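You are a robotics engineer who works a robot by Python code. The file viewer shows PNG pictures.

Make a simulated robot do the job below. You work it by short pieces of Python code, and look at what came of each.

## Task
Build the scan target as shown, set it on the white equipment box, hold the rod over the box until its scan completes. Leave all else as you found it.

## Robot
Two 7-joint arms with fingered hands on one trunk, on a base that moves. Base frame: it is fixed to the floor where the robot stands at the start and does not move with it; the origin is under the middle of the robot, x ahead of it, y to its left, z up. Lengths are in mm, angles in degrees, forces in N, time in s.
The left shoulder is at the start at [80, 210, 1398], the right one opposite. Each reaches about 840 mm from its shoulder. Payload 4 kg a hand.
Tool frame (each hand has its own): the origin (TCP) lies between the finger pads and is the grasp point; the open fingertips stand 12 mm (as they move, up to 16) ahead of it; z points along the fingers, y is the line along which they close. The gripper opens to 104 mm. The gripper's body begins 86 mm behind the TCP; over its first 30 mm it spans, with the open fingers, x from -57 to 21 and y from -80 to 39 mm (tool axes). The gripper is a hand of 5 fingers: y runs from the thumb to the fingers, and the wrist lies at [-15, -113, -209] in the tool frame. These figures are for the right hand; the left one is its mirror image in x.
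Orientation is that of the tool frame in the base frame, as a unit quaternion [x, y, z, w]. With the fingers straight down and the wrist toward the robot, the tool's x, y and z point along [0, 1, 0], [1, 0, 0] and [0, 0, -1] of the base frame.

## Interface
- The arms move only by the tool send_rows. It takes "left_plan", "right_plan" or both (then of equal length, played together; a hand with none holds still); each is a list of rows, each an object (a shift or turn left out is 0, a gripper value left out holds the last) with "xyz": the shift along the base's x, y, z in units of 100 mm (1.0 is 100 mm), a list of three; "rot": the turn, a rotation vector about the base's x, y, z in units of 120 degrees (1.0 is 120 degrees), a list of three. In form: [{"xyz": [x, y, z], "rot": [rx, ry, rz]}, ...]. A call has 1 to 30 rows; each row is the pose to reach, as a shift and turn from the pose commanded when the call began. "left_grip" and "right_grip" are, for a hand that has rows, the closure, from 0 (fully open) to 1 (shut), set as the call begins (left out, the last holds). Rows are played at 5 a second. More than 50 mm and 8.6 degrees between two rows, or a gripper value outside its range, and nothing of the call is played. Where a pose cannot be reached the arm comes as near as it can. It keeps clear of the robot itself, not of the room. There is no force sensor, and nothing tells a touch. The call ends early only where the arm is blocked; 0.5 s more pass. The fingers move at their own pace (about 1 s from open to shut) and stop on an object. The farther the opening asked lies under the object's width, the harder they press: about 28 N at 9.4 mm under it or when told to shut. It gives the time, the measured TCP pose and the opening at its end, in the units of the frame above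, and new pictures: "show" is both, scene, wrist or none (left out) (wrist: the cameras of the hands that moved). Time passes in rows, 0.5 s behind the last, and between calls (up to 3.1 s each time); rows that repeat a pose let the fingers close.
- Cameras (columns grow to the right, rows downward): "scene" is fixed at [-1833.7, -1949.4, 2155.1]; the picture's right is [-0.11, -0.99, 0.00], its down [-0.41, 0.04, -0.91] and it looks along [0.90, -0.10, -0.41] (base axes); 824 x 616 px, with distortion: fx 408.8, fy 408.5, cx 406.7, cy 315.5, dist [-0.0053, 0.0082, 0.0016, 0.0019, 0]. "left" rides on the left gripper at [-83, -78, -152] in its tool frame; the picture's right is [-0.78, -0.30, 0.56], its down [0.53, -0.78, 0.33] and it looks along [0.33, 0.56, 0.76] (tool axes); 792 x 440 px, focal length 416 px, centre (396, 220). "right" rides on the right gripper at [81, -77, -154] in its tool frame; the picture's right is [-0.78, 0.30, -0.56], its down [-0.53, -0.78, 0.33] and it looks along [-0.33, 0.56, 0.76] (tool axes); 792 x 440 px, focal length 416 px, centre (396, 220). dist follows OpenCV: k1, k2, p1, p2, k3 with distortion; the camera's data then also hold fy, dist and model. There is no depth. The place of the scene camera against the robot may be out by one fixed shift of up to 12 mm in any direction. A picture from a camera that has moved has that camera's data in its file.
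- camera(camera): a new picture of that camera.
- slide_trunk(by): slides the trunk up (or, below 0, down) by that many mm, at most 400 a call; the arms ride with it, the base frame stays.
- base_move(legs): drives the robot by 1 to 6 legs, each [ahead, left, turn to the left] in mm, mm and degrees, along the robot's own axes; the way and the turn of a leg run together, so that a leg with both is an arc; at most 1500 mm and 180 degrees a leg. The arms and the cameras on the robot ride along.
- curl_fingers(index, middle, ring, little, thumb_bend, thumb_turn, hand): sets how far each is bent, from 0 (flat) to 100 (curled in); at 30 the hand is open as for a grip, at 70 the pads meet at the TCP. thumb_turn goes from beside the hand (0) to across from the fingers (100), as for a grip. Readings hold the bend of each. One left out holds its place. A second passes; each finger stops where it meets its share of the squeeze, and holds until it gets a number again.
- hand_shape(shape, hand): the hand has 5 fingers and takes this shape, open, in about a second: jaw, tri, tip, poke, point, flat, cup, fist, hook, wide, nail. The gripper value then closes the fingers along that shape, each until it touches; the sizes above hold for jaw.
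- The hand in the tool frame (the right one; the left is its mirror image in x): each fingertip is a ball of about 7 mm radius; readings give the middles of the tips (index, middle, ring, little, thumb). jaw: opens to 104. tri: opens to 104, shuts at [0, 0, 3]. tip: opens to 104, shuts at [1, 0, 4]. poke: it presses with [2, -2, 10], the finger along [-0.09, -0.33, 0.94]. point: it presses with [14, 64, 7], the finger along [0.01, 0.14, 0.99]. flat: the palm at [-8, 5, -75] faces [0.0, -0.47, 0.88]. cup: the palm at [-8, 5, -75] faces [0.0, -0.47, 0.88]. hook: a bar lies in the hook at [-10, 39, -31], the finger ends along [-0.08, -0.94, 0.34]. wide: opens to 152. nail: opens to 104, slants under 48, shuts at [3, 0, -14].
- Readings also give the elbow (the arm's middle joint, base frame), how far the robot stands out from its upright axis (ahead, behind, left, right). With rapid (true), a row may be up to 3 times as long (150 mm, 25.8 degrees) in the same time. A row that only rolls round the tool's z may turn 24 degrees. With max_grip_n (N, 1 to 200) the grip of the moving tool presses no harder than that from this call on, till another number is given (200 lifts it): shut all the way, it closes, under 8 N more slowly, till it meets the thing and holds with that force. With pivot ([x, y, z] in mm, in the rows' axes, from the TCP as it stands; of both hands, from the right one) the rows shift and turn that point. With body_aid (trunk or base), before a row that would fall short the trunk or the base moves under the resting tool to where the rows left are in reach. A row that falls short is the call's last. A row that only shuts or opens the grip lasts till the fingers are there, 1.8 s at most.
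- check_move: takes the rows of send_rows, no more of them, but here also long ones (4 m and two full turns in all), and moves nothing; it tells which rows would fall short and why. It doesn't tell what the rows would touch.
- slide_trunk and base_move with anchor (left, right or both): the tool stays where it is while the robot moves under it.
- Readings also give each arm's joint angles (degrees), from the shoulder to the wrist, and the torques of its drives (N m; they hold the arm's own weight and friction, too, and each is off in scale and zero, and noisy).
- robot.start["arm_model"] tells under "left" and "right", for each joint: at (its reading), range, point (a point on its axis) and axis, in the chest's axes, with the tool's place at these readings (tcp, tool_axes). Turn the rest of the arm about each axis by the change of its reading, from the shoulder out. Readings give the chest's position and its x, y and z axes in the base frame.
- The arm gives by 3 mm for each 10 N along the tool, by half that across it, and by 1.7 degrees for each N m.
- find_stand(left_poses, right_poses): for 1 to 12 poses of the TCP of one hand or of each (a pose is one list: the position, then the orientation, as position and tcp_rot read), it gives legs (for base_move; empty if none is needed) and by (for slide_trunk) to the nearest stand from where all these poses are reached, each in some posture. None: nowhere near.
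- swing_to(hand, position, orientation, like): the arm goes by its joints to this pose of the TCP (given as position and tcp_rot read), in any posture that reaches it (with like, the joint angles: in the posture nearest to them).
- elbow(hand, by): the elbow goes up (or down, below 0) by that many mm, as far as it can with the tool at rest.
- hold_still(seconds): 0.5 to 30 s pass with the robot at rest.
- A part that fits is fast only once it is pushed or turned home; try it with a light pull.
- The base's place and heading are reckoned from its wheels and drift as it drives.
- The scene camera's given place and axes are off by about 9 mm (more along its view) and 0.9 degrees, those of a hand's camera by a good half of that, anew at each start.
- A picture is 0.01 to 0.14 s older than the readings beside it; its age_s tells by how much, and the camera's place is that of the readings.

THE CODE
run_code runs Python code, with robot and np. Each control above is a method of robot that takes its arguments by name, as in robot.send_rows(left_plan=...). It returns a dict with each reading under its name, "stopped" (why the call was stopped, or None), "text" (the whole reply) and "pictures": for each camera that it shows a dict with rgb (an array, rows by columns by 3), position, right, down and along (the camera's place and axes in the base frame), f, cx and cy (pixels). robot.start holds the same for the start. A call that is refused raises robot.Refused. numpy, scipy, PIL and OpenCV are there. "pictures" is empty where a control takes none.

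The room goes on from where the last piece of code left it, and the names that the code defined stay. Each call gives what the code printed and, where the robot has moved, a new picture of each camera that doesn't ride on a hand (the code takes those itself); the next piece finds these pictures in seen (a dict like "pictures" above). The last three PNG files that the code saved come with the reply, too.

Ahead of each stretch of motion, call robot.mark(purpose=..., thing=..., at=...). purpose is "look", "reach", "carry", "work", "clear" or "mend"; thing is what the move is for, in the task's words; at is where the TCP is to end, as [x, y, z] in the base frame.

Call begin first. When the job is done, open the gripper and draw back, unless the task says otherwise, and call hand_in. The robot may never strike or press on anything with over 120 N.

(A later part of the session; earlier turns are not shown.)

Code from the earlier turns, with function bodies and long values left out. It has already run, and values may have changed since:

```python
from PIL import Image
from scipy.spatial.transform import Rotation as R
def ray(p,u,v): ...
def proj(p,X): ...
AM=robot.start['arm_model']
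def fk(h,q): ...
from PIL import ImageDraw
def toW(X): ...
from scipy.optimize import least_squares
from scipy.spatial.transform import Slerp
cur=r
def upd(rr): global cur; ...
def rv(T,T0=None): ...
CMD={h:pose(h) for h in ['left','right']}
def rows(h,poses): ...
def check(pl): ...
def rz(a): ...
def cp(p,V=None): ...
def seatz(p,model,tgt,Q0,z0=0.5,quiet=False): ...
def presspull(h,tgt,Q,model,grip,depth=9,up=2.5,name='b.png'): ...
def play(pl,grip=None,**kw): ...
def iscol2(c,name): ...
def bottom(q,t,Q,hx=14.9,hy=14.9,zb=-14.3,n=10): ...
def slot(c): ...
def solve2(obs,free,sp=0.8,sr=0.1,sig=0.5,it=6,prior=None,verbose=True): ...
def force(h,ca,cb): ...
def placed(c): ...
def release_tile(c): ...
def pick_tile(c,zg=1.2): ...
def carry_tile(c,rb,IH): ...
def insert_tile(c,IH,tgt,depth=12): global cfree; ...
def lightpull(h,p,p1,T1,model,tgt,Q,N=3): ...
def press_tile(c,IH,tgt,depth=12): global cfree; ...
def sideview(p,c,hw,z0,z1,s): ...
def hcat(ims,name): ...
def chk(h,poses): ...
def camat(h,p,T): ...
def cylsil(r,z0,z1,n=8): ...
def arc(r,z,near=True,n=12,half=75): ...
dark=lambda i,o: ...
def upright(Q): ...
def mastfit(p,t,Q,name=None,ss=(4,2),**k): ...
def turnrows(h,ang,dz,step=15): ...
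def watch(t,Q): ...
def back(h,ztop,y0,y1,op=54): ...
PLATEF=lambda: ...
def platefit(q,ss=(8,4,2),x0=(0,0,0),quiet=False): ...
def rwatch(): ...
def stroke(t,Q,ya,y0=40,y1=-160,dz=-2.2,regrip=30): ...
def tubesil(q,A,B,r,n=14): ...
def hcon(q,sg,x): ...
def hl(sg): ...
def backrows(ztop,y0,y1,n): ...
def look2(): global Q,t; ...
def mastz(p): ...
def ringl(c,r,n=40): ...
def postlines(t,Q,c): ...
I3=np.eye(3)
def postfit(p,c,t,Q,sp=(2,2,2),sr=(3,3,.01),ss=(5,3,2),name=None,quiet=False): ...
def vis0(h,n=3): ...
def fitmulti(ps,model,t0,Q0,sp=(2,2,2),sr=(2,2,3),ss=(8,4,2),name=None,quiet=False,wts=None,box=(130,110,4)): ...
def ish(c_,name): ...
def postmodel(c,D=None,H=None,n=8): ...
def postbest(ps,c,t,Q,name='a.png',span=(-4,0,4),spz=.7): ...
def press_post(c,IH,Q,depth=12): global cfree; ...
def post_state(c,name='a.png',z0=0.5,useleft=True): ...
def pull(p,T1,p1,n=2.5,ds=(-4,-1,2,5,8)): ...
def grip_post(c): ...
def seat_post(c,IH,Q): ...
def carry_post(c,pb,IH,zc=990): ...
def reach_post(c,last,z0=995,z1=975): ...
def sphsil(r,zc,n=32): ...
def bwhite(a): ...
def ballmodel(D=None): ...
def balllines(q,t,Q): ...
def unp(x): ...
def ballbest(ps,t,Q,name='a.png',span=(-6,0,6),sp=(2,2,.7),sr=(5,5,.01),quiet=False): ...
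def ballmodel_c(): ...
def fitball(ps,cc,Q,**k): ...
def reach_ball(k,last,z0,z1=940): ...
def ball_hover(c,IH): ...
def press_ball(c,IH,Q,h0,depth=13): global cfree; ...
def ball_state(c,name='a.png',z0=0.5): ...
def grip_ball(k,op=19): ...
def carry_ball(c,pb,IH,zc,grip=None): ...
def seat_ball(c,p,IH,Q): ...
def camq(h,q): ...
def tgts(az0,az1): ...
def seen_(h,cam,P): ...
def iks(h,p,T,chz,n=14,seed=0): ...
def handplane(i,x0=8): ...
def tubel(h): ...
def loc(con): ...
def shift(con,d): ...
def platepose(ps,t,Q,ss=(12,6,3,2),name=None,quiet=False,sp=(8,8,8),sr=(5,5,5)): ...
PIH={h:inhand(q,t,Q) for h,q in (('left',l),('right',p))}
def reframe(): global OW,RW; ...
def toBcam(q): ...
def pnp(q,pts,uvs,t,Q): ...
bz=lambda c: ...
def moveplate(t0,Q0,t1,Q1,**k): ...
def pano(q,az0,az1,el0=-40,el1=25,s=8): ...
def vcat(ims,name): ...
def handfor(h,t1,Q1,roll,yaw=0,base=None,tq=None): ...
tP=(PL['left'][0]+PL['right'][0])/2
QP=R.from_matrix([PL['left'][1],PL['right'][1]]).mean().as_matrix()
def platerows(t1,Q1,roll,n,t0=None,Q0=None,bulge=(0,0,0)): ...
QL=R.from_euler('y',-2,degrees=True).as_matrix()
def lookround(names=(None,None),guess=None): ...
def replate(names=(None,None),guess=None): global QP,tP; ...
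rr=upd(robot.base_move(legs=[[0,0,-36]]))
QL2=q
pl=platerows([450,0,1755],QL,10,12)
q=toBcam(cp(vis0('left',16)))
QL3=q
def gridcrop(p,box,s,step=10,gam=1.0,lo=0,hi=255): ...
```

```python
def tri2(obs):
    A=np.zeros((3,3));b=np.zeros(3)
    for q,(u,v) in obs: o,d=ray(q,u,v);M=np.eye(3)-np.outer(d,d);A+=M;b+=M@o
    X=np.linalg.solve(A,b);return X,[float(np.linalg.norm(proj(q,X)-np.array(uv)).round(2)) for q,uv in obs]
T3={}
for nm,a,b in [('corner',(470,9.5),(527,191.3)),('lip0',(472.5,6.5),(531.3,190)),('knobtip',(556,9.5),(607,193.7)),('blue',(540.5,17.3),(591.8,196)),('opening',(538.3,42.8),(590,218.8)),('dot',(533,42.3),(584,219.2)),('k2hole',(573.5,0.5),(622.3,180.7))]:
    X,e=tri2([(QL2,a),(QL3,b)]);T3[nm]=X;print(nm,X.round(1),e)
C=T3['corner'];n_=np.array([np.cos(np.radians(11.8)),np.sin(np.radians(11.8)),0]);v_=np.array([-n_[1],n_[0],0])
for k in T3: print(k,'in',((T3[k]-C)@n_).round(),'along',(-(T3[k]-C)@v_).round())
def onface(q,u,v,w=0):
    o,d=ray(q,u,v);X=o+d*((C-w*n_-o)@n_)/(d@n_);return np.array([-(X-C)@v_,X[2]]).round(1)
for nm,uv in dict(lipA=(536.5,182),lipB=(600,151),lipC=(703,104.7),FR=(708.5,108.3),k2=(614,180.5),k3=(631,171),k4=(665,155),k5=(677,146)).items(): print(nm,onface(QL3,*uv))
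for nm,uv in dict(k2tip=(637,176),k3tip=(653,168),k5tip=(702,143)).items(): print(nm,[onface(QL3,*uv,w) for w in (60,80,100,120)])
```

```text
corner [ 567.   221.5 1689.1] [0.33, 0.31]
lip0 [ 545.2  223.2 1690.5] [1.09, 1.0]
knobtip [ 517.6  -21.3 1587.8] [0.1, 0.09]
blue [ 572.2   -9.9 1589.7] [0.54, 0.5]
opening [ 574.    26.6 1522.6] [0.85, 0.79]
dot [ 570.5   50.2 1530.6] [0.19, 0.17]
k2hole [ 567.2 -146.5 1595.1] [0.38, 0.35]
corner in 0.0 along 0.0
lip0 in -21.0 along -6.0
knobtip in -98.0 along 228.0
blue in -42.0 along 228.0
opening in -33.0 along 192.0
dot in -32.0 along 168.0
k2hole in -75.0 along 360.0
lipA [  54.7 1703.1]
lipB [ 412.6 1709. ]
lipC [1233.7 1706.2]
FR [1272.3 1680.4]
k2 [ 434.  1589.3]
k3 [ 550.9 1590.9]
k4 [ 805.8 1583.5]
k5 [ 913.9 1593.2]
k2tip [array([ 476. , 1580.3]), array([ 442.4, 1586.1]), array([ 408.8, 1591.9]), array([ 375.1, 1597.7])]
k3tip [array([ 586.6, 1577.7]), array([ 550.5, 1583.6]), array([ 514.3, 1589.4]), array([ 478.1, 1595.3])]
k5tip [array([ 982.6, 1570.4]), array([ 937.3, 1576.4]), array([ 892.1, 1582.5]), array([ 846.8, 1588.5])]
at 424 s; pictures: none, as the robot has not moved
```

```python
ZTOP=1692.
OB={'box':([0,0,690],[1120,860,ZTOP]),'lip':([30,0,ZTOP],[1100,15,ZTOP+20]),'k1':([215,-75,1565],[310,0,1615]),'k1b':([200,-18,1550],[325,0,1630]),
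    'k23':([345,-88,1552],[570,0,1628]),'instr':([430,-115,1230],[640,0,1460]),'ar2':([20,-85,1130],[170,0,1280]),'pallet':([-160,-150,635],[1130,1060,692]),'foot':([-15,210,30],[1100,320,160])}
def dbox(P,lo,hi):
    d=np.maximum(np.array(lo)-P,P-np.array(hi));return np.linalg.norm(np.maximum(d,0),axis=1)+np.minimum(d.max(1),0)
def seg(a,b,r,n=8): return [(*(np.array(a)+(np.array(b)-np.array(a))*k),r) for k in np.linspace(0,1,n)]
def armsph(h,q,chz):
    pp,T,pts,axs=fk(h,q);pts=pts+[0,0,chz];pp=pp+[0,0,chz];m=1 if h=='right' else -1
    tl=lambda x,y,z:pp+T@[m*x,y,z]
    return {'upper':seg(pts[1],pts[3],42),'elbow':seg(pts[3]-axs[3]*25,pts[3]+axs[3]*25,52,3),'fore':seg(pts[3],pts[5],40),'wrist':seg(pts[5]-axs[5]*18,pts[5]+axs[5]*18,44,3)+seg(pts[5],pts[6],40,3),
            'hand':seg(pts[6],tl(-15,-55,-130),33,4)+seg(tl(5,-30,-100),tl(-40,-30,-100),25,3)+seg(tl(0,-30,-85),tl(0,-38,-50),16,3)+seg(tl(0,-38,-50),tl(0,-14,0),10,4),'cam':[(*tl(81,-77,-154),26)]}
def bodysph(chz):
    return {'column':[(-55,y,z,10) for y in np.linspace(-75,75,7) for z in (640,665,690,900,1200)],'chest':seg((65,-260,chz+75),(65,260,chz+75),62,11),'head':[(20,0,chz+240,110)],
            'base':[(275*np.cos(a),275*np.sin(a),100,15) for a in np.radians(np.arange(-90,91,10))]}
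# robot pose in the box frame (x along the front to the right, y inward): origin o, heading ang
def clear(parts,o,ang):
    Rz=rz(ang);out={}
    for nm,s in parts.items():
        s=np.array(s);P=s[:,:3]@Rz.T+np.r_[o,0]
        for k,(lo,hi) in OB.items(): out[nm+'/'+k]=(dbox(P,lo,hi)-s[:,3]).min()
    return out
def ik_sw(h,p,T,q0,j3):
    rg=np.array(AM[h]['range']);idx=[0,1,3,4,5,6]
    def full(x): q=np.zeros(7);q[idx]=x;q[2]=j3;return q
    def f(x):
        pp,TT,_,_=fk(h,full(x));return np.r_[pp-p,np.degrees(R.from_matrix(TT@T.T).as_rotvec())*3]
    s=least_squares(f,np.clip(np.array(q0)[idx],rg[idx,0]+.5,rg[idx,1]-.5),bounds=(rg[idx,0],rg[idx,1]));q=full(s.x)
    return q,np.linalg.norm(s.fun),np.min(np.minimum(q-rg[:,0],rg[:,1]-q))
chz=cur['chest position'][2]
def evalcfg(xp,dr,j3,cen,ang,zp=ZTOP+10,show=False,yp=0,cz=None):
    cz=cz or chz;parts={};mg=99;qs={}
    for i,h in enumerate(('left','right')):
        pp,T=handfor(h,np.array([xp,yp,zp]),I3,dr[i]);q,e,m=ik_sw(h,pp-[0,0,cz],T,cur[h+'_joint angles'],j3[i]);mg=min(mg,m-e*5);qs[h]=q
        parts.update({h[0]+k:v for k,v in armsph(h,q,cz).items()})
    parts.update(bodysph(cz));Rz=rz(ang);o=np.array(cen)-(Rz@[xp,yp,0])[:2]
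    cs=np.array([[sx*105,sy*150,0] for sx in (-1,1) for sy in (-1,1)])@Rz.T+np.r_[cen,0]
    c=clear(parts,o,ang)
    if show: print('x',xp,'roll',dr,'j3',j3,'ang',ang,'margin %.0f'%mg,'plate in %.0f %.0f'%(cs[:,0].min(),cs[:,1].min()-15),'o',o.round(),[(k,round(v)) for k,v in sorted(c.items(),key=lambda a:a[1])[:6]])
    return mg,c,qs
for j3 in (-5,-30,-50,-70):
    for xp in (470,500):
        for dr in (0,-6): evalcfg(xp,(dr,dr),(j3,j3),(190,207),45,show=True)
```

```text
x 470 roll (0, 0) j3 (-5, -5) ang 45 margin 13 plate in 10 12 o [-142. -125.] [('rfore/k23', -53), ('rfore/lip', -10), ('relbow/k23', -6), ('rwrist/lip', -6), ('rfore/box', -1), ('rupper/k23', 4)]
x 470 roll (-6, -6) j3 (-5, -5) ang 45 margin 8 plate in 10 12 o [-142. -125.] [('rfore/k23', -54), ('relbow/k23', -25), ('relbow/k1', -19), ('rupper/k23', -15), ('rfore/lip', -3), ('rfore/k1', -1)]
x 500 roll (0, 0) j3 (-5, -5) ang 45 margin 11 plate in 10 12 o [-164. -147.] [('rfore/k23', -42), ('relbow/k1', -16), ('rfore/k1', -10), ('rwrist/lip', -8), ('rfore/lip', -7), ('relbow/k23', 1)]
x 500 roll (-6, -6) j3 (-5, -5) ang 45 margin 6 plate in 10 12 o [-164. -147.] [('rfore/k23', -40), ('relbow/k1', -35), ('rfore/k1', -13), ('rupper/k1', -2), ('rfore/lip', 3), ('relbow/k23', 6)]
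x 470 roll (0, 0) j3 (-30, -30) ang 45 margin 19 plate in 10 12 o [-142. -125.] [('rfore/k23', -32), ('rwrist/lip', -8), ('rfore/lip', -2), ('lwrist/box', 7), ('relbow/k23', 7), ('rfore/box', 10)]
x 470 roll (-6, -6) j3 (-30, -30) ang 45 margin 15 plate in 10 12 o [-142. -125.] [('rfore/k23', -18), ('relbow/k23', -10), ('rfore/lip', 10), ('relbow/k1', 13), ('rwrist/lip', 15), ('column/pallet', 16)]
x 500 roll (0, 0) j3 (-30, -30) ang 45 margin 15 plate in 10 12 o [-164. -147.] [('rfore/k23', -27), ('rwrist/lip', -9), ('rfore/lip', -1), ('relbow/k23', 6), ('lwrist/box', 6), ('rwrist/box', 11)]
x 500 roll (-6, -6) j3 (-30, -30) ang 45 margin 10 plate in 10 12 o [-164. -147.] [('rfore/k23', -19), ('relbow/k1', -3), ('relbow/k23', 6), ('rfore/lip', 12), ('rwrist/lip', 14), ('rfore/k1', 15)]
x 470 roll (0, 0) j3 (-50, -50) ang 45 margin -18 plate in 10 12 o [-142. -125.] [('rwrist/lip', -9), ('rfore/k23', -5), ('rfore/lip', 5), ('lwrist/box', 9), ('rwrist/box', 11), ('column/pallet', 16)]
x 470 roll (-6, -6) j3 (-50, -50) ang 45 margin 3 plate in 10 12 o [-142. -125.] [('rfore/k23', 4), ('rwrist/lip', 14), ('column/pallet', 16), ('rfore/lip', 16), ('lhand/box', 22), ('rhand/box', 23)]
x 500 roll (0, 0) j3 (-50, -50) ang 45 margin 3 plate in 10 12 o [-164. -147.] [('rwrist/lip', -9), ('rfore/k23', -8), ('rfore/lip', 4), ('lwrist/box', 6), ('rwrist/box', 10), ('rfore/box', 16)]
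x 500 roll (-6, -6) j3 (-50, -50) ang 45 margin 8 plate in 10 12 o [-164. -147.] [('rfore/k23', 0), ('rwrist/lip', 13), ('rfore/lip', 16), ('relbow/k23', 22), ('lhand/box', 22), ('rhand/box', 23)]
x 470 roll (0, 0) j3 (-70, -70) ang 45 margin -262 plate in 10 12 o [-142. -125.] [('relbow/k1', -24), ('relbow/k23', -3), ('rfore/k23', -1), ('rfore/lip', 1), ('rupper/k1', 2), ('rfore/k1', 4)]
x 470 roll (-6, -6) j3 (-70, -70) ang 45 margin -190 plate in 10 12 o [-142. -125.] [('relbow/k1', -21), ('relbow/k23', -3), ('rfore/k23', -1), ('rfore/lip', 4), ('rupper/k1', 5), ('rfore/k1', 7)]
x 500 roll (0, 0) j3 (-70, -70) ang 45 margin -202 plate in 10 12 o [-164. -147.] [('relbow/k1', -1), ('rfore/k23', 17), ('rfore/k1', 21), ('rfore/lip', 21), ('rupper/k1', 25), ('relbow/k23', 25)]
x 500 roll (-6, -6) j3 (-70, -70) ang 45 margin -119 plate in 10 12 o [-164. -147.] [('relbow/k1', 0), ('rfore/k23', 17), ('rfore/k1', 21), ('rfore/lip', 21), ('lhand/box', 24), ('rhand/box', 24)]
at 424 s; pictures: none, as the robot has not moved
```

```python
from scipy.optimize import minimize
def evalx(x,zp=ZTOP+10,show=False,cz=None,mp=8):
    xp,yp,psi,dl,dr_,jl,jr,ang=x;cz=cz or chz;Qx=rz(psi);parts={};mg=99;qs={}
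    for h,d,j in (('left',dl,jl),('right',dr_,jr)):
        pp,T=handfor(h,np.array([xp,yp,zp]),Qx,d);q,e,m=ik_sw(h,pp-[0,0,cz],T,[30,100,j,40,135,-95,-25],j);mg=min(mg,m-e*3);qs[h]=q
        parts.update({h[0]+k:v for k,v in armsph(h,q,cz).items()})
    parts.update(bodysph(cz));Rz=rz(ang)
    cs=np.array([[sx*105,sy*150,0] for sx in (-1,1) for sy in (-1,1)])@rz(ang+psi).T
    cen=np.array([mp-cs[:,0].min(),15+mp-cs[:,1].min()]);o=cen-(Rz@[xp,yp,0])[:2]
    c=clear(parts,o,ang);c={k:(v+12 if k[1:] in('hand/box','hand/lip') else v) for k,v in c.items()}
    if show: print(np.round(x).tolist(),'margin %.0f'%mg,'cen',cen.round(),'o',o.round(),[(k,round(v)) for k,v in sorted(c.items(),key=lambda a:a[1])[:9]],{h:qs[h].round().astype(int).tolist() for h in qs})
    return mg,c,qs,o,cen
def costx(x):
    mg,c,_,_,_=evalx(x);mg2=evalx(x,zp=ZTOP+10+38)[0];v=np.array(list(c.values()))
    return 6*np.log(np.exp(-np.clip(v,-100,120)/6).sum())+3*max(0,7-mg)+3*max(0,3-mg2)
import time;t0_=time.time();RES=[]
for x0 in ([490,0,0,-6,-6,-35,-35,32],[480,-60,-12,-8,-4,-35,-20,40],[480,40,10,-8,-4,-35,-20,20]):
    x0=np.array(x0,float);sim=np.r_[[x0],x0+np.diag([15,30,6,-3,-3,-8,-8,-6])]
    r=minimize(costx,x0,method='Nelder-Mead',options=dict(initial_simplex=sim,maxfev=260));RES.append(r.x);print(round(r.fun,1),round(time.time()-t0_));evalx(r.x,show=True)
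```

```text
-10.4 99
[470.0, 14.0, 0.0, -6.0, -7.0, -39.0, -49.0, 40.0] margin 7 cen [185. 205.] o [-166. -107.] [('lfore/box', 17), ('rfore/k23', 17), ('rwrist/lip', 24), ('column/pallet', 25), ('lwrist/box', 25), ('lhand/box', 34), ('rhand/box', 35), ('rfore/lip', 35), ('rwrist/box', 43)] {'left': [32, 110, -39, 33, 150, -99, -27], 'right': [33, 114, -49, 36, 157, -96, -28]}
-4.9 190
[446.0, -91.0, -3.0, -13.0, -3.0, -38.0, -39.0, 36.0] margin 7 cen [178. 206.] o [-236.   18.] [('lfore/box', 10), ('base/foot', 15), ('rfore/k23', 16), ('rfore/k1', 19), ('rwrist/lip', 19), ('relbow/k1', 27), ('lhand/box', 34), ('rhand/lip', 35), ('rhand/box', 35)] {'left': [20, 113, -38, 38, 139, -95, -21], 'right': [46, 109, -39, 38, 157, -102, -25]}
-12.7 279
[451.0, 46.0, 7.0, -15.0, -5.0, -40.0, -48.0, 29.0] margin 7 cen [181. 206.] o [-189.  -55.] [('lfore/box', 19), ('rfore/k23', 21), ('rwrist/lip', 23), ('base/foot', 29), ('column/pallet', 31), ('lhand/box', 35), ('rhand/box', 35), ('rhand/lip', 39), ('rfore/k1', 41)] {'left': [43, 113, -40, 41, 150, -100, -21], 'right': [26, 113, -48, 32, 157, -97, -29]}
at 424 s; pictures: none, as the robot has not moved
```

```python
KM={h:(np.array(AM[h]['axis'],float)/np.linalg.norm(AM[h]['axis'],axis=1)[:,None],np.array(AM[h]['point'],float),np.array(AM[h]['at'],float),np.array(AM[h]['tcp'],float),np.array(AM[h]['tool_axes'],float).T) for h in ('left','right')}
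KK={h:[np.array([[0,-a[2],a[1]],[a[2],0,-a[0]],[-a[1],a[0],0]]) for a in KM[h][0]] for h in KM};KK2={h:[k@k for k in KK[h]] for h in KM}
def fk(h,q):
    A,P,at,tc,TT=KM[h];th=np.radians(np.asarray(q)-at);s=np.sin(th);c=1-np.cos(th);Rm=I3;t=np.zeros(3);pts=np.empty((7,3));axs=np.empty((7,3))
    for i in range(7):
        pts[i]=Rm@P[i]+t;axs[i]=Rm@A[i];Rm=Rm@(I3+s[i]*KK[h][i]+c[i]*KK2[h][i]);t=pts[i]-Rm@P[i]
    return Rm@tc+t,Rm@TT,pts,axs
RG=np.array(AM['right']['range'],float);idx6=[0,1,3,4,5,6]
def ik_sw(h,p,T,q0,j3):
    q=np.array(q0,float);q[2]=j3
    for it in range(25):
        pp,TT,pts,axs=fk(h,q);M=T@TT.T;e=np.r_[p-pp,170*0.5*np.array([M[2,1]-M[1,2],M[0,2]-M[2,0],M[1,0]-M[0,1]])]
        if np.abs(e).max()<0.05: break
        J=np.r_[np.cross(axs,pp-pts).T,170*axs.T][:,idx6];dq=np.degrees(np.linalg.solve(J.T@J+20*np.eye(6),J.T@e));q[idx6]+=dq*min(1,20/np.abs(dq).max());q[3]=max(q[3],1)
    return q,np.linalg.norm(e),np.min(np.minimum(q-RG[:,0],RG[:,1]-q))
OB_FL=dict(OB);OB_BR={'box':OB['box'],'pallet':([-20,-205,635],[1130,1060,692]),'foot':([65,-70,30],[1100,45,160])}
def evalx(x,zp=None,show=False,cz=None,mp=None,only=False):
    xp,yp,psi,dl,dr_,jl,jr,ang=x;cz=cz or chz;Qx=rz(psi);parts={};mg=99;qs={};zp=zp or ZTOP+10;mp=mp or MP
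    for h,d,j in (('left',dl,jl),('right',dr_,jr)):
        pp,T=handfor(h,np.array([xp,yp,zp]),Qx,d);q,e,m=ik_sw(h,pp-[0,0,cz],T,[30,105,j,38,140,-97,-25],j);mg=min(mg,m-e*3);qs[h]=q
        if not only: parts.update({h[0]+k:v for k,v in armsph(h,q,cz).items()})
    if only: return mg
    parts.update(bodysph(cz));Rz=rz(ang)
    cs=np.array([[sx*105,sy*150,0] for sx in (-1,1) for sy in (-1,1)])@rz(ang+psi).T
    cen=np.array([mp[0]-cs[:,0].min(),mp[1]-cs[:,1].min()]);o=cen-(Rz@[xp,yp,0])[:2]
    c=clear(parts,o,ang);c={k:(v+12 if k[1:] in('hand/box','hand/lip') else v) for k,v in c.items()}
    if show: print(np.round(x).tolist(),'margin %.0f'%mg,'cen',cen.round(),'o',o.round(),[(k,round(v)) for k,v in sorted(c.items(),key=lambda a:a[1])[:8]],{h:qs[h].round().astype(int).tolist() for h in qs})
    return mg,c,qs,o,cen
def costx(x):
    mg,c,_,_,_=evalx(x);mg2=evalx(x,zp=ZTOP+10+38,only=True);v=np.array([w+(20 if k[1:] in('hand/box','hand/lip') else 0) for k,w in c.items()])
    return 6*np.log(np.exp(-np.clip(v,-100,120)/6).sum())+3*max(0,9-mg)+3*max(0,4-mg2)
t0_=time.time();RES={}
for nm,ob,MP,x0 in [('FL',OB_FL,(8,23),[451,46,7,-15,-5,-40,-45,29]),('FL over',OB_FL,(-45,23),[451,46,7,-15,-5,-40,-45,24]),('BR',OB_BR,(10,10),[480,-30,0,-10,-10,-30,-30,42])]:
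    OB=ob;x0=np.array(x0,float)
    for rep in range(2):
        sim=np.r_[[x0],x0+np.diag([15,30,6,-3,-3,8,8,-6])]
        r=minimize(costx,x0,method='Nelder-Mead',options=dict(initial_simplex=sim,maxfev=450));x0=r.x
    RES[nm]=r.x;print(nm,round(r.fun,1),round(time.time()-t0_));evalx(r.x,show=True)
```

```text
FL -11.0 19
[445.0, 34.0, 6.0, -13.0, -6.0, -41.0, -45.0, 30.0] margin 9 cen [181. 206.] o [-187.  -46.] [('lfore/box', 15), ('rfore/k23', 20), ('base/foot', 24), ('rwrist/lip', 25), ('column/pallet', 27), ('lhand/box', 34), ('rhand/box', 35), ('rfore/k1', 41)] {'left': [43, 113, -41, 44, 152, -97, -21], 'right': [29, 112, -45, 36, 155, -97, -27]}
FL over -35.0 39
[425.0, 68.0, 3.0, -13.0, -13.0, -40.0, -39.0, 29.0] margin 9 cen [125. 206.] o [-212.  -62.] [('rhand/box', 34), ('lhand/box', 34), ('rwrist/lip', 42), ('lfore/box', 43), ('rhand/lip', 43), ('rfore/k1', 51), ('base/foot', 51), ('rfore/k23', 52)] {'left': [46, 113, -40, 41, 155, -103, -22], 'right': [27, 113, -39, 44, 144, -94, -18]}
BR -11.5 54
[468.0, -21.0, 8.0, -15.0, 6.0, -40.0, -37.0, 27.0] margin 9 cen [182. 193.] o [-246.    1.] [('lfore/box', 15), ('rwrist/box', 19), ('base/foot', 21), ('rhand/box', 33), ('lhand/box', 35), ('rfore/box', 50), ('lwrist/box', 61), ('lelbow/box', 86)] {'left': [37, 113, -40, 46, 144, -91, -18], 'right': [27, 108, -37, 24, 155, -103, -31]}
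at 424 s; pictures: none, as the robot has not moved
```

```python
OB=OB_FL
def evalx(x,zp=None,show=False,cz=None,mp=None,only=False):
    xp,yp,psi,dl,dr_,jl,jr,ang=x;cz=cz or chz;Qx=rz(psi);parts={};mg=99;qs={};zp=zp or ZTOP+10;mp=mp or MP
    for h,d,j in (('left',dl,jl),('right',dr_,jr)):
        pp,T=handfor(h,np.array([xp,yp,zp]),Qx,d,YW);q,e,m=ik_sw(h,pp-[0,0,cz],T,[30,105,j,38,130,-90,-25],j);mg=min(mg,m-e*3);qs[h]=q
        if not only: parts.update({h[0]+k:v for k,v in armsph(h,q,cz).items()})
    if only: return mg
    parts.update(bodysph(cz));Rz=rz(ang)
    cs=np.array([[sx*105,sy*150,0] for sx in (-1,1) for sy in (-1,1)])@rz(ang+psi).T
    cen=np.array([mp[0]-cs[:,0].min(),mp[1]-cs[:,1].min()]);o=cen-(Rz@[xp,yp,0])[:2]
    c=clear(parts,o,ang);c={k:(v+12 if k[1:] in('hand/box','hand/lip') else v) for k,v in c.items()}
    if show: print(np.round(x).tolist(),'margin %.0f'%mg,'cen',cen.round(),'o',o.round(),[(k,round(v)) for k,v in sorted(c.items(),key=lambda a:a[1])[:8]],{h:qs[h].round().astype(int).tolist() for h in qs})
    return mg,c,qs,o,cen
MP=(18,35)
for YW in (14,24,32):
    x0=np.array([500,20,3,-10,-8,-35,-35,33.])
    for rep in range(2):
        sim=np.r_[[x0],x0+np.diag([15,30,6,-3,-3,8,8,-6])]
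        r=minimize(costx,x0,method='Nelder-Mead',options=dict(initial_simplex=sim,maxfev=450));x0=r.x
    RES[YW]=r.x;print('yaw',YW,round(r.fun,1));evalx(r.x,show=True)
    for j in (-10,-25): evalx([480+YW*2,0,0,-8,-8,j,j,34],show=True)
```

```text
yaw 14 -32.2
[487.0, 32.0, 3.0, -11.0, -11.0, -46.0, -38.0, 31.0] margin 11 cen [189. 218.] o [-210.  -64.] [('lhand/box', 34), ('rhand/box', 34), ('lfore/box', 39), ('rwrist/lip', 40), ('rfore/k23', 47), ('lwrist/box', 47), ('column/pallet', 48), ('base/foot', 48)] {'left': [45, 113, -46, 44, 150, -87, -23], 'right': [31, 112, -38, 40, 135, -90, -19]}
[508, 0, 0, -8, -8, -10, -10, 34] margin 17 cen [189. 218.] o [-232.  -66.] [('relbow/k1', 6), ('lfore/box', 13), ('rfore/k1', 14), ('rfore/k23', 18), ('rwrist/lip', 33), ('lhand/box', 34), ('rhand/box', 35), ('rupper/k1', 36)] {'left': [23, 106, -10, 38, 108, -97, -18], 'right': [23, 107, -10, 39, 106, -98, -16]}
[508, 0, 0, -8, -8, -25, -25, 34] margin 16 cen [189. 218.] o [-232.  -66.] [('lfore/box', 22), ('rfore/k23', 32), ('rwrist/lip', 33), ('rfore/k1', 34), ('lhand/box', 34), ('rhand/box', 35), ('lwrist/box', 36), ('relbow/k1', 37)] {'left': [29, 108, -25, 38, 124, -92, -20], 'right': [29, 108, -25, 39, 123, -93, -19]}
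yaw 24 -45.2
[507.0, -21.0, -3.0, -13.0, -16.0, -40.0, -33.0, 36.0] margin 11 cen [187. 218.] o [-237.  -60.] [('rhand/box', 34), ('lhand/box', 34), ('rhand/lip', 47), ('rwrist/lip', 55), ('lfore/box', 58), ('lwrist/box', 59), ('base/foot', 64), ('rfore/k1', 68)] {'left': [34, 113, -40, 43, 133, -84, -17], 'right': [39, 112, -33, 47, 123, -88, -9]}
[528, 0, 0, -8, -8, -10, -10, 34] margin 19 cen [189. 218.] o [-249.  -77.] [('rfore/k1', 25), ('relbow/k1', 25), ('lhand/box', 34), ('rhand/box', 35), ('rwrist/lip', 38), ('lfore/box', 38), ('rfore/k23', 40), ('rhand/lip', 44)] {'left': [25, 104, -10, 45, 100, -91, -13], 'right': [24, 104, -10, 45, 99, -92, -11]}
[528, 0, 0, -8, -8, -25, -25, 34] margin 17 cen [189. 218.] o [-249.  -77.] [('lhand/box', 34), ('rhand/box', 35), ('rwrist/lip', 38), ('rhand/lip', 44), ('lwrist/box', 45), ('lfore/box', 46), ('rfore/k1', 50), ('rfore/k23', 53)] {'left': [31, 106, -25, 45, 117, -84, -15], 'right': [31, 107, -25, 45, 116, -85, -13]}
yaw 32 -48.6
[512.0, -17.0, -5.0, -16.0, -20.0, -35.0, -30.0, 35.0] margin 11 cen [185. 218.] o [-243.  -64.] [('rhand/box', 35), ('lhand/box', 35), ('rhand/lip', 47), ('lwrist/box', 65), ('rwrist/lip', 65), ('lfore/box', 68), ('base/foot', 71), ('column/pallet', 75)] {'left': [34, 112, -35, 45, 121, -84, -11], 'right': [40, 113, -30, 54, 112, -87, 1]}
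[544, 0, 0, -8, -8, -10, -10, 34] margin 21 cen [189. 218.] o [-262.  -86.] [('rfore/k1', 33), ('lhand/box', 34), ('rhand/box', 35), ('relbow/k1', 37), ('rwrist/lip', 41), ('rhand/lip', 43), ('lwrist/box', 45), ('lfore/box', 56)] {'left': [25, 102, -10, 51, 93, -86, -8], 'right': [24, 103, -10, 50, 92, -88, -7]}
[544, 0, 0, -8, -8, -25, -25, 34] margin 19 cen [189. 218.] o [-262.  -86.] [('lhand/box', 34), ('rhand/box', 35), ('rwrist/lip', 41), ('rhand/lip', 43), ('lwrist/box', 45), ('rwrist/box', 59), ('rfore/k1', 60), ('lfore/box', 62)] {'left': [33, 104, -25, 51, 110, -79, -10], 'right': [32, 105, -25, 50, 109, -80, -8]}
at 424 s; pictures: none, as the robot has not moved
```

```python
def platerows(t1,Q1,roll,n,yaw=0,inw=0):
    t0,Q0=tP,QP;sp=np.ones(n)
    if n>4: sp[0]=.35;sp[1]=.75;sp[-1]=.3;sp[-2]=.7
    s=np.cumsum(sp)/sp.sum();sl=Slerp([0,1],R.from_matrix([Q0,Q1]));out={}
    for h,sg in (('left',-1),('right',1)):
        out[h]=[]
        for k in s:
            Qk=sl(min(k,1)).as_matrix();pp,T=handfor(h,t0+(np.array(t1)-t0)*k,Qk,roll*k,yaw*k,tq=(t0,Q0));out[h].append((pp+Qk@[0,sg*inw*k,0],T))
    return out
robot.mark(purpose='carry',thing='scan target',at=[-110,865,1780])
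pl=platerows([485,0,1750],QP,-5,6,12,1.0);check(pl);play(pl)
l,p=replate(('a.png','b.png'),guess=([485,0,1750],QP))
print(cur['left_fingertips'],cur['right_fingertips'],cur['left_bend'],cur['right_bend'])
for h in PIH: print(h,'tube dir',PIH[h][1][:,0])
```

```text
every row is in reach
left fingertips at the last pose, as now bent (base frame): [[-355.0, 966.0, 1784.0], [-355.0, 985.0, 1779.0], [-392.0, 1028.0, 1813.0], [-391.0, 1041.0, 1813.0], [-359.0, 976.0, 1776.0]]
right fingertips at the last pose, as now bent (base frame): [[-144.0, 843.0, 1783.0], [-129.0, 854.0, 1776.0], [-74.0, 844.0, 1814.0], [-63.0, 851.0, 1813.0], [-136.0, 847.0, 1777.0]]
left score 197 plate [ 486.4    2.  1748.5] [-0.5 -3.5  0.2] tube in hand [ -3.6  -1.3 -15.4]
right score 203 plate [ 485.9   -1.8 1750.3] [-0.4 -3.4  0.2] tube in hand [ -0.4  -0.7 -16.3]
0.0 0.0 [21.7, 110.7, -2.6, 38.3, 105.3, -98.3, -16.5] [18.8, 111.7, 6.4, 38.4, 94.1, -102.9, -14.3]
[[-9.3, 0.6, 4.2], [8.6, -2.7, -0.5], [25.3, -4.1, -65.8], [37.1, -5.3, -70.9], [-0.7, -6.0, 1.8]] [[8.8, -0.2, 3.4], [-8.9, -4.2, 0.0], [-25.1, -4.0, -66.2], [-36.6, -4.1, -70.6], [-0.8, -5.1, 2.4]] [71.0, 73.0, 100.0, 100.0, 70.0, 100.0] [71.0, 74.0, 100.0, 100.0, 70.0, 100.0]
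left tube dir [ 0.9  0.3 -0.1]
right tube dir [-0.9  0.3 -0.1]
at 426 s; pictures: scene, a.png, b.png
```

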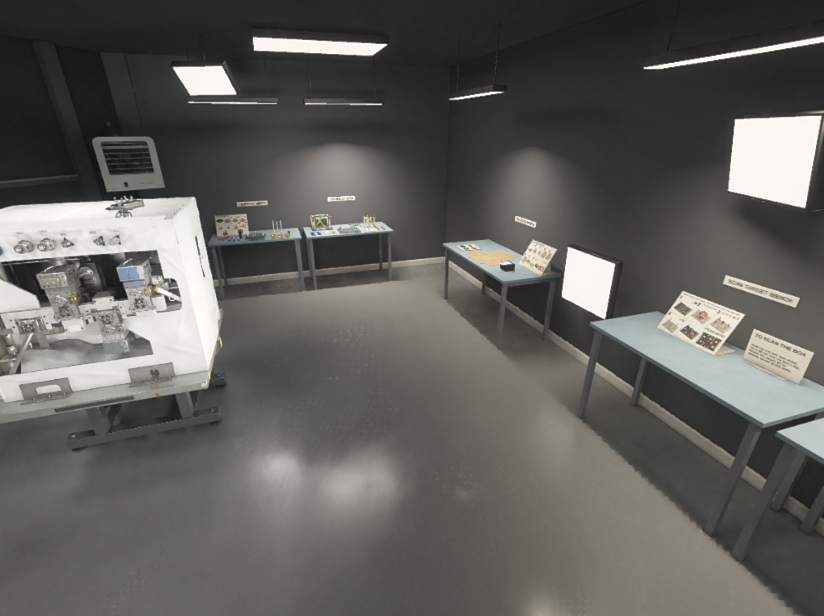

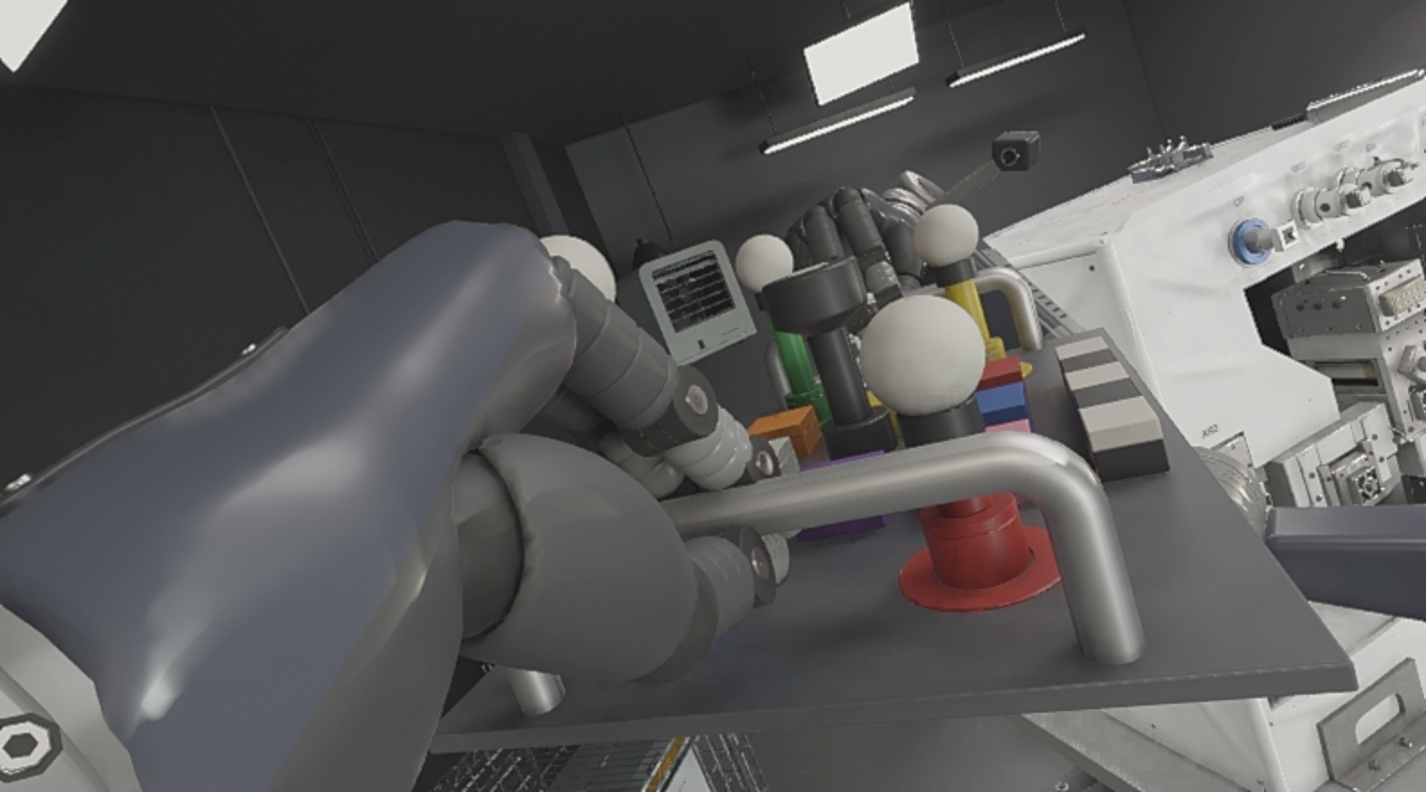

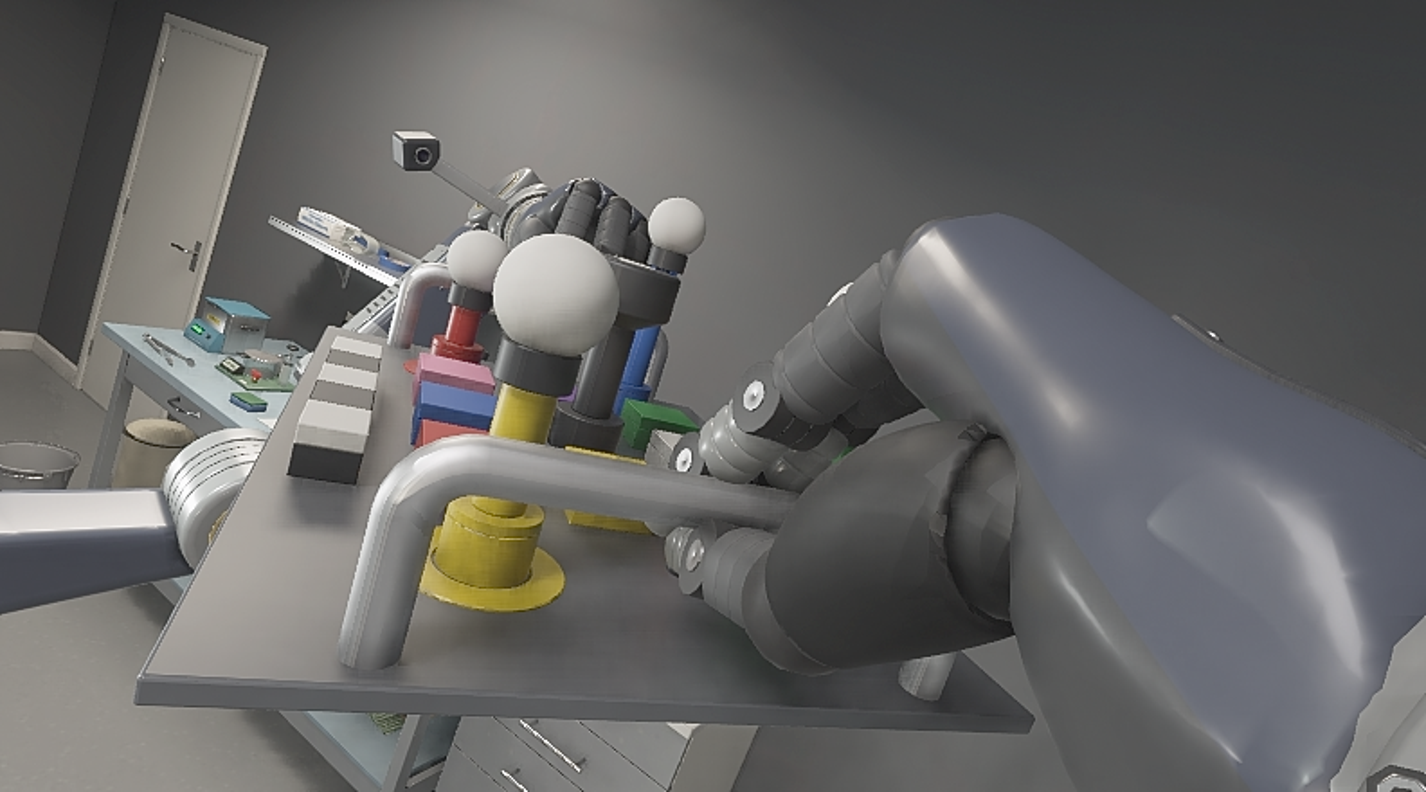

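```python
QL4=toBcam(cp(vis0('left',12)))
robot.mark(purpose='carry',thing='scan target',at=[-95,895,1780])
pl=platerows([520,0,1750],R.from_euler('y',-3,degrees=True).as_matrix(),-5,6,12,1.0);check(pl);play(pl)
l,p=replate((None,None),guess=([520,0,1750],QP));print(cur['left_bend'],cur['right_bend'])
for h in ('left','right'):
    pp,T=CMD[h];q0=cur[h+'_joint angles'];z0=fk(h,q0)[2][3,2]
    for j in (-10,-20,-30,-40):
        q,e,m=ik_sw(h,*fk(h,q0)[:2],q0,j);print(h,j,q.round(),round(m),(fk(h,q)[2][3]+[0,0,chz]).round(),'dz',round(fk(h,q)[2][3,2]-z0))
```

```text
left hand would fall short: row 2, 3, 4, 5, 6 (row 2: the arm would meet the robot's body; short by 7.0 mm and 2.0 degrees; no clear posture reaches the last pose from here; it does with the base 100.0 mm ahead and 0.0 to the left; it does with the tool turned by [6.0, -10.0, 10.0] degrees about the base axes; with body_aid the robot looks for a place from which the rows are in reach)
right hand would fall short: row 3, 4, 5, 6 (row 3: the arm would meet the robot's body; short by 9.0 mm and 3.0 degrees; no clear posture reaches the last pose from here; it does with the base 100.0 mm ahead and 0.0 to the left; it does with the tool turned by [5.0, 13.0, 5.0] degrees about the base axes; with body_aid the robot looks for a place from which the rows are in reach)
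left fingertips at the last pose, as now bent (base frame): [[-335.0, 998.0, 1784.0], [-338.0, 1016.0, 1779.0], [-381.0, 1051.0, 1818.0], [-383.0, 1064.0, 1818.0], [-341.0, 1007.0, 1777.0]]
right fingertips at the last pose, as now bent (base frame): [[-127.0, 876.0, 1781.0], [-111.0, 884.0, 1776.0], [-60.0, 865.0, 1816.0], [-48.0, 869.0, 1816.0], [-118.0, 879.0, 1776.0]]
TEXT ["left hand out of reach, approached as far as the arm can: row 2 (row 2: the arm would meet the robot's body; short by 7.0 mm and 2.0 degrees)", "right hand out of reach, approached as far as the arm can: row 2 (row 2: the arm would meet the robot's body; short by 6.0 mm and 2.0 degrees)"]
left score 30 plate [ 506.3    9.3 1747.5] [1.  7.7 0.6] tube in hand [ 21.    1.  -22.3]
right score 20 plate [ 522.7   -5.1 1748.5] [-2.8 -6.8  1.8] tube in hand [-32.3  12.1 -22.2]
0.0 0.0 [21.1, 110.9, -1.2, 38.4, 102.6, -98.5, -16.2] [18.3, 112.0, 7.6, 38.5, 91.4, -103.0, -14.1]
[71.0, 73.0, 100.0, 100.0, 70.0, 100.0] [71.0, 74.0, 100.0, 100.0, 70.0, 100.0]
left -10 [ 25. 111. -10.  38. 113. -95. -17.] 13 [ 335.  334. 1558.] dz 2
left -20 [ 29. 112. -20.  38. 124. -92. -19.] 12 [ 322.  355. 1564.] dz 8
left -30 [ 33. 114. -30.  38. 136. -89. -22.] 10 [ 307.  372. 1574.] dz 18
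left -40 [ 37. 116. -40.  38. 147. -86. -25.] 8 [ 290.  386. 1587.] dz 31
right -10 [ 26. 112. -10.  39. 112. -96. -16.] 12 [ 331. -337. 1563.] dz 1
right -20 [ 30. 113. -20.  39. 123. -92. -17.] 11 [ 317. -358. 1569.] dz 7
right -30 [ 34. 115. -30.  38. 135. -89. -20.] 9 [ 301. -375. 1579.] dz 17
right -40 [ 38. 117. -40.  38. 146. -87. -23.] 7 [ 284. -388. 1592.] dz 30
at 428 s; pictures: scene
```

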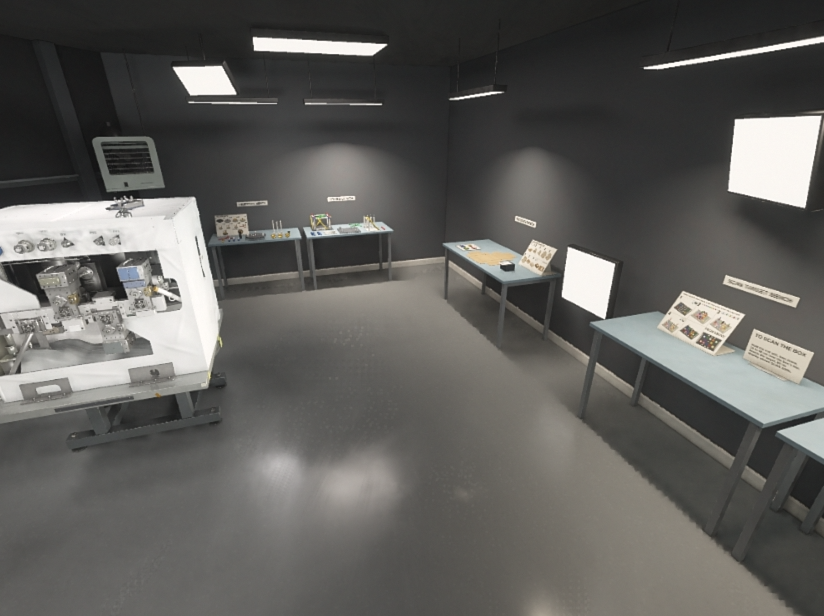

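```python
reframe();l,p=replate((None,None),guess=([490,0,1750],R.from_euler('y',-3.5,degrees=True).as_matrix()))
for h in PIH: print(h,'tube dir',PIH[h][1][:,0].round(2).tolist(),CMD[h][0],rv(CMD[h][1]))
RG[1,1]=110+7   # margins below are counted from this
def costx(x):
    mg,c,qs,_,_=evalx(x);_,_,q2,_,_=evalx(x,zp=ZTOP+10+HOV);v=np.array([w+(25 if k[1:] in('hand/box','hand/lip') else 0) for k,w in c.items()])
    return 6*np.log(np.exp(-np.clip(v,-100,120)/6).sum())+3*max(0,8-mg)+4*sum(max(0,q2[h][1]-108.5) for h in q2)
HOV=28;MP=(16,32)
for YW in (10,18):
    x0=np.array([510,0,0,-2,-2,-25,-25,34.])
    for rep in range(2):
        sim=np.r_[[x0],x0+np.diag([15,30,6,-3,-3,8,8,-6])]
        r=minimize(costx,x0,method='Nelder-Mead',options=dict(initial_simplex=sim,maxfev=400));x0=r.x
    RES[YW]=r.x;print('yaw',YW,round(r.fun,1));evalx(r.x,show=True)
    for j in (0,-15,-30): evalx([510,0,0,-1,-1,j,j,34],show=True)
```

```text
left score 202 plate [ 488.5    1.4 1750.9] [-0.4 -3.1  0.1] tube in hand [ -3.7  -1.2 -15.4]
right score 208 plate [ 488.9   -1.8 1750. ] [-0.3 -3.1  0.1] tube in hand [ -0.4  -0.8 -16.5]
0.0 0.0 [21.1, 110.9, -1.2, 38.4, 102.6, -98.5, -16.2] [18.3, 112.0, 7.6, 38.5, 91.4, -103.0, -14.1]
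left tube dir [0.95, 0.3, -0.1] [ 488.8  125.5 1782.2] [-46.6 -31.1 -70.6]
right tube dir [-0.94, 0.34, -0.08] [ 485.4 -127.5 1783.9] [ 45.6 -30.   68.9]
yaw 10 -31.9
[489.0, 13.0, 1.0, -2.0, -2.0, -24.0, -23.0, 33.0] margin 14 cen [186. 215.] o [-218.  -60.] [('lhand/box', 34), ('rhand/box', 35), ('rwrist/lip', 39), ('lfore/box', 39), ('rhand/lip', 40), ('lwrist/box', 44), ('rfore/k23', 46), ('base/foot', 48)] {'left': [37, 103, -24, 55, 120, -84, -11], 'right': [34, 103, -23, 57, 116, -83, -7]}
[510, 0, 0, -1, -1, 0, 0, 34] margin 16 cen [187. 215.] o [-236.  -70.] [('rfore/k1', 7), ('relbow/k1', 17), ('lfore/box', 24), ('rfore/k23', 25), ('lhand/box', 34), ('rhand/box', 35), ('rwrist/lip', 36), ('rhand/lip', 40)] {'left': [20, 101, 0, 50, 92, -95, -11], 'right': [21, 101, 0, 53, 91, -95, -8]}
[510, 0, 0, -1, -1, -15, -15, 34] margin 15 cen [187. 215.] o [-236.  -70.] [('lhand/box', 34), ('rhand/box', 35), ('rfore/k1', 35), ('lfore/box', 36), ('rwrist/lip', 36), ('rfore/k23', 37), ('rhand/lip', 40), ('lwrist/box', 41)] {'left': [28, 102, -15, 50, 108, -88, -13], 'right': [29, 102, -15, 53, 107, -87, -10]}
[510, 0, 0, -1, -1, -30, -30, 34] margin 12 cen [187. 215.] o [-236.  -70.] [('lhand/box', 34), ('rhand/box', 35), ('rwrist/lip', 36), ('rhand/lip', 40), ('lwrist/box', 40), ('lfore/box', 43), ('rwrist/box', 54), ('rfore/k23', 55)] {'left': [35, 105, -30, 50, 125, -81, -16], 'right': [37, 105, -30, 53, 124, -80, -13]}
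yaw 18 -41.5
[501.0, -4.0, -2.0, -4.0, -5.0, -21.0, -21.0, 34.0] margin 14 cen [185. 215.] o [-234.  -60.] [('lhand/box', 34), ('rhand/box', 35), ('rhand/lip', 39), ('rwrist/lip', 49), ('lwrist/box', 49), ('lfore/box', 52), ('rfore/k1', 59), ('base/foot', 59)] {'left': [33, 103, -21, 57, 109, -83, -7], 'right': [36, 103, -21, 63, 106, -82, 0]}
[510, 0, 0, -1, -1, 0, 0, 34] margin 18 cen [187. 215.] o [-236.  -70.] [('rfore/k1', 12), ('relbow/k1', 28), ('lhand/box', 34), ('rhand/box', 35), ('rfore/k23', 38), ('lfore/box', 39), ('rhand/lip', 39), ('rwrist/lip', 40)] {'left': [21, 99, 0, 59, 85, -92, -5], 'right': [21, 99, 0, 61, 84, -93, -2]}
[510, 0, 0, -1, -1, -15, -15, 34] margin 17 cen [187. 215.] o [-236.  -70.] [('lhand/box', 34), ('rhand/box', 35), ('rhand/lip', 39), ('rwrist/lip', 40), ('lwrist/box', 42), ('rfore/k1', 44), ('rfore/k23', 51), ('lfore/box', 51)] {'left': [30, 100, -15, 59, 102, -83, -5], 'right': [31, 100, -15, 61, 101, -83, -2]}
[510, 0, 0, -1, -1, -30, -30, 34] margin 13 cen [187. 215.] o [-236.  -70.] [('lhand/box', 34), ('rhand/box', 35), ('rhand/lip', 39), ('rwrist/lip', 40), ('lwrist/box', 42), ('rwrist/box', 57), ('lfore/box', 59), ('base/foot', 68)] {'left': [39, 104, -30, 59, 119, -74, -9], 'right': [40, 104, -30, 61, 118, -74, -5]}
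at 428 s; pictures: none, as the robot has not moved
```

```python
def okplan(pl):
    t=robot.check_move(**{h+'_plan':rows(h,pl[h][:30]) for h in pl})['text']
    if not t.startswith('every row is in reach'): print(t);raise RuntimeError('short')
robot.mark(purpose='carry',thing='scan target',at=[-110,875,1768])
pl=platerows([500,0,1737],R.from_euler('y',-3,degrees=True).as_matrix(),-2,7,16,1.0);okplan(pl);play(pl)
l,p=replate(('a.png',None),guess=([500,0,1737],QP));print(cur['left_bend'],cur['right_bend'],[cur['left_fingertips'][i] for i in (0,1,4)],[cur['right_fingertips'][i] for i in (0,1,4)])
for h in ('left','right'):
    q0=cur[h+'_joint angles'];z0=fk(h,q0)[2][3,2]
    for j in (20,10,0,-10,-20,-30):
        q,e,m=ik_sw(h,*fk(h,q0)[:2],q0,j);print(h,j,q.round(),round(m),(fk(h,q)[2][3]+[0,0,chz]).round(),'dz',round(fk(h,q)[2][3,2]-z0,1))
```

```text
left score 244 plate [ 496.     3.1 1737.7] [ 0.3  2.5 -0.3] tube in hand [ -1.5  -1.  -19. ]
right score 257 plate [ 496.1   -0.2 1737.5] [ 0.4  2.5 -0.3] tube in hand [ -1.8  -0.8 -17.9]
0.0 0.0 [24.7, 105.4, -4.9, 55.7, 94.1, -90.1, -4.9] [20.1, 105.3, 3.8, 57.1, 83.4, -96.3, -3.1]
[71.0, 73.0, 100.0, 100.0, 70.0, 100.0] [71.0, 74.0, 100.0, 100.0, 72.0, 100.0] [[-8.0, -1.5, 3.3], [10.2, -0.6, -0.7], [0.6, -5.1, 2.1]] [[8.5, -1.3, 2.9], [-10.3, -2.6, -0.1], [-0.8, -5.1, 2.4]]
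left 20 [   9.  107.   20.   56.   64. -105.   -8.] 10 [ 366.  249. 1540.] dz 11.5
left 10 [ 15. 106.  10.  56.  77. -99.  -6.] 11 [ 361.  284. 1531.] dz 2.4
left 0 [ 22. 105.   0.  56.  88. -93.  -5.] 12 [ 350.  319. 1527.] dz -0.7
left -10 [ 28. 106. -10.  56. 100. -87.  -5.] 11 [ 334.  352. 1530.] dz 2.3
left -20 [ 34. 107. -20.  56. 112. -81.  -7.] 10 [ 314.  380. 1539.] dz 11.3
left -30 [ 40. 110. -30.  56. 125. -75. -10.] 7 [ 289.  404. 1554.] dz 26.1
right 20 [  10.  107.   20.   57.   64. -106.   -6.] 9 [ 365. -251. 1540.] dz 12.1
right 10 [  16.  106.   10.   57.   76. -100.   -4.] 11 [ 360. -287. 1531.] dz 2.7
right 0 [ 23. 105.   0.  57.  88. -94.  -3.] 12 [ 348. -323. 1528.] dz -0.5
right -10 [ 29. 106. -10.  57. 100. -88.  -3.] 11 [ 331. -356. 1531.] dz 2.7
right -20 [ 36. 107. -20.  57. 112. -81.  -5.] 10 [ 309. -385. 1540.] dz 12.0
right -30 [ 42. 110. -30.  57. 124. -76.  -8.] 7 [ 283. -409. 1555.] dz 27.3
at 429 s; pictures: scene, a.png
```

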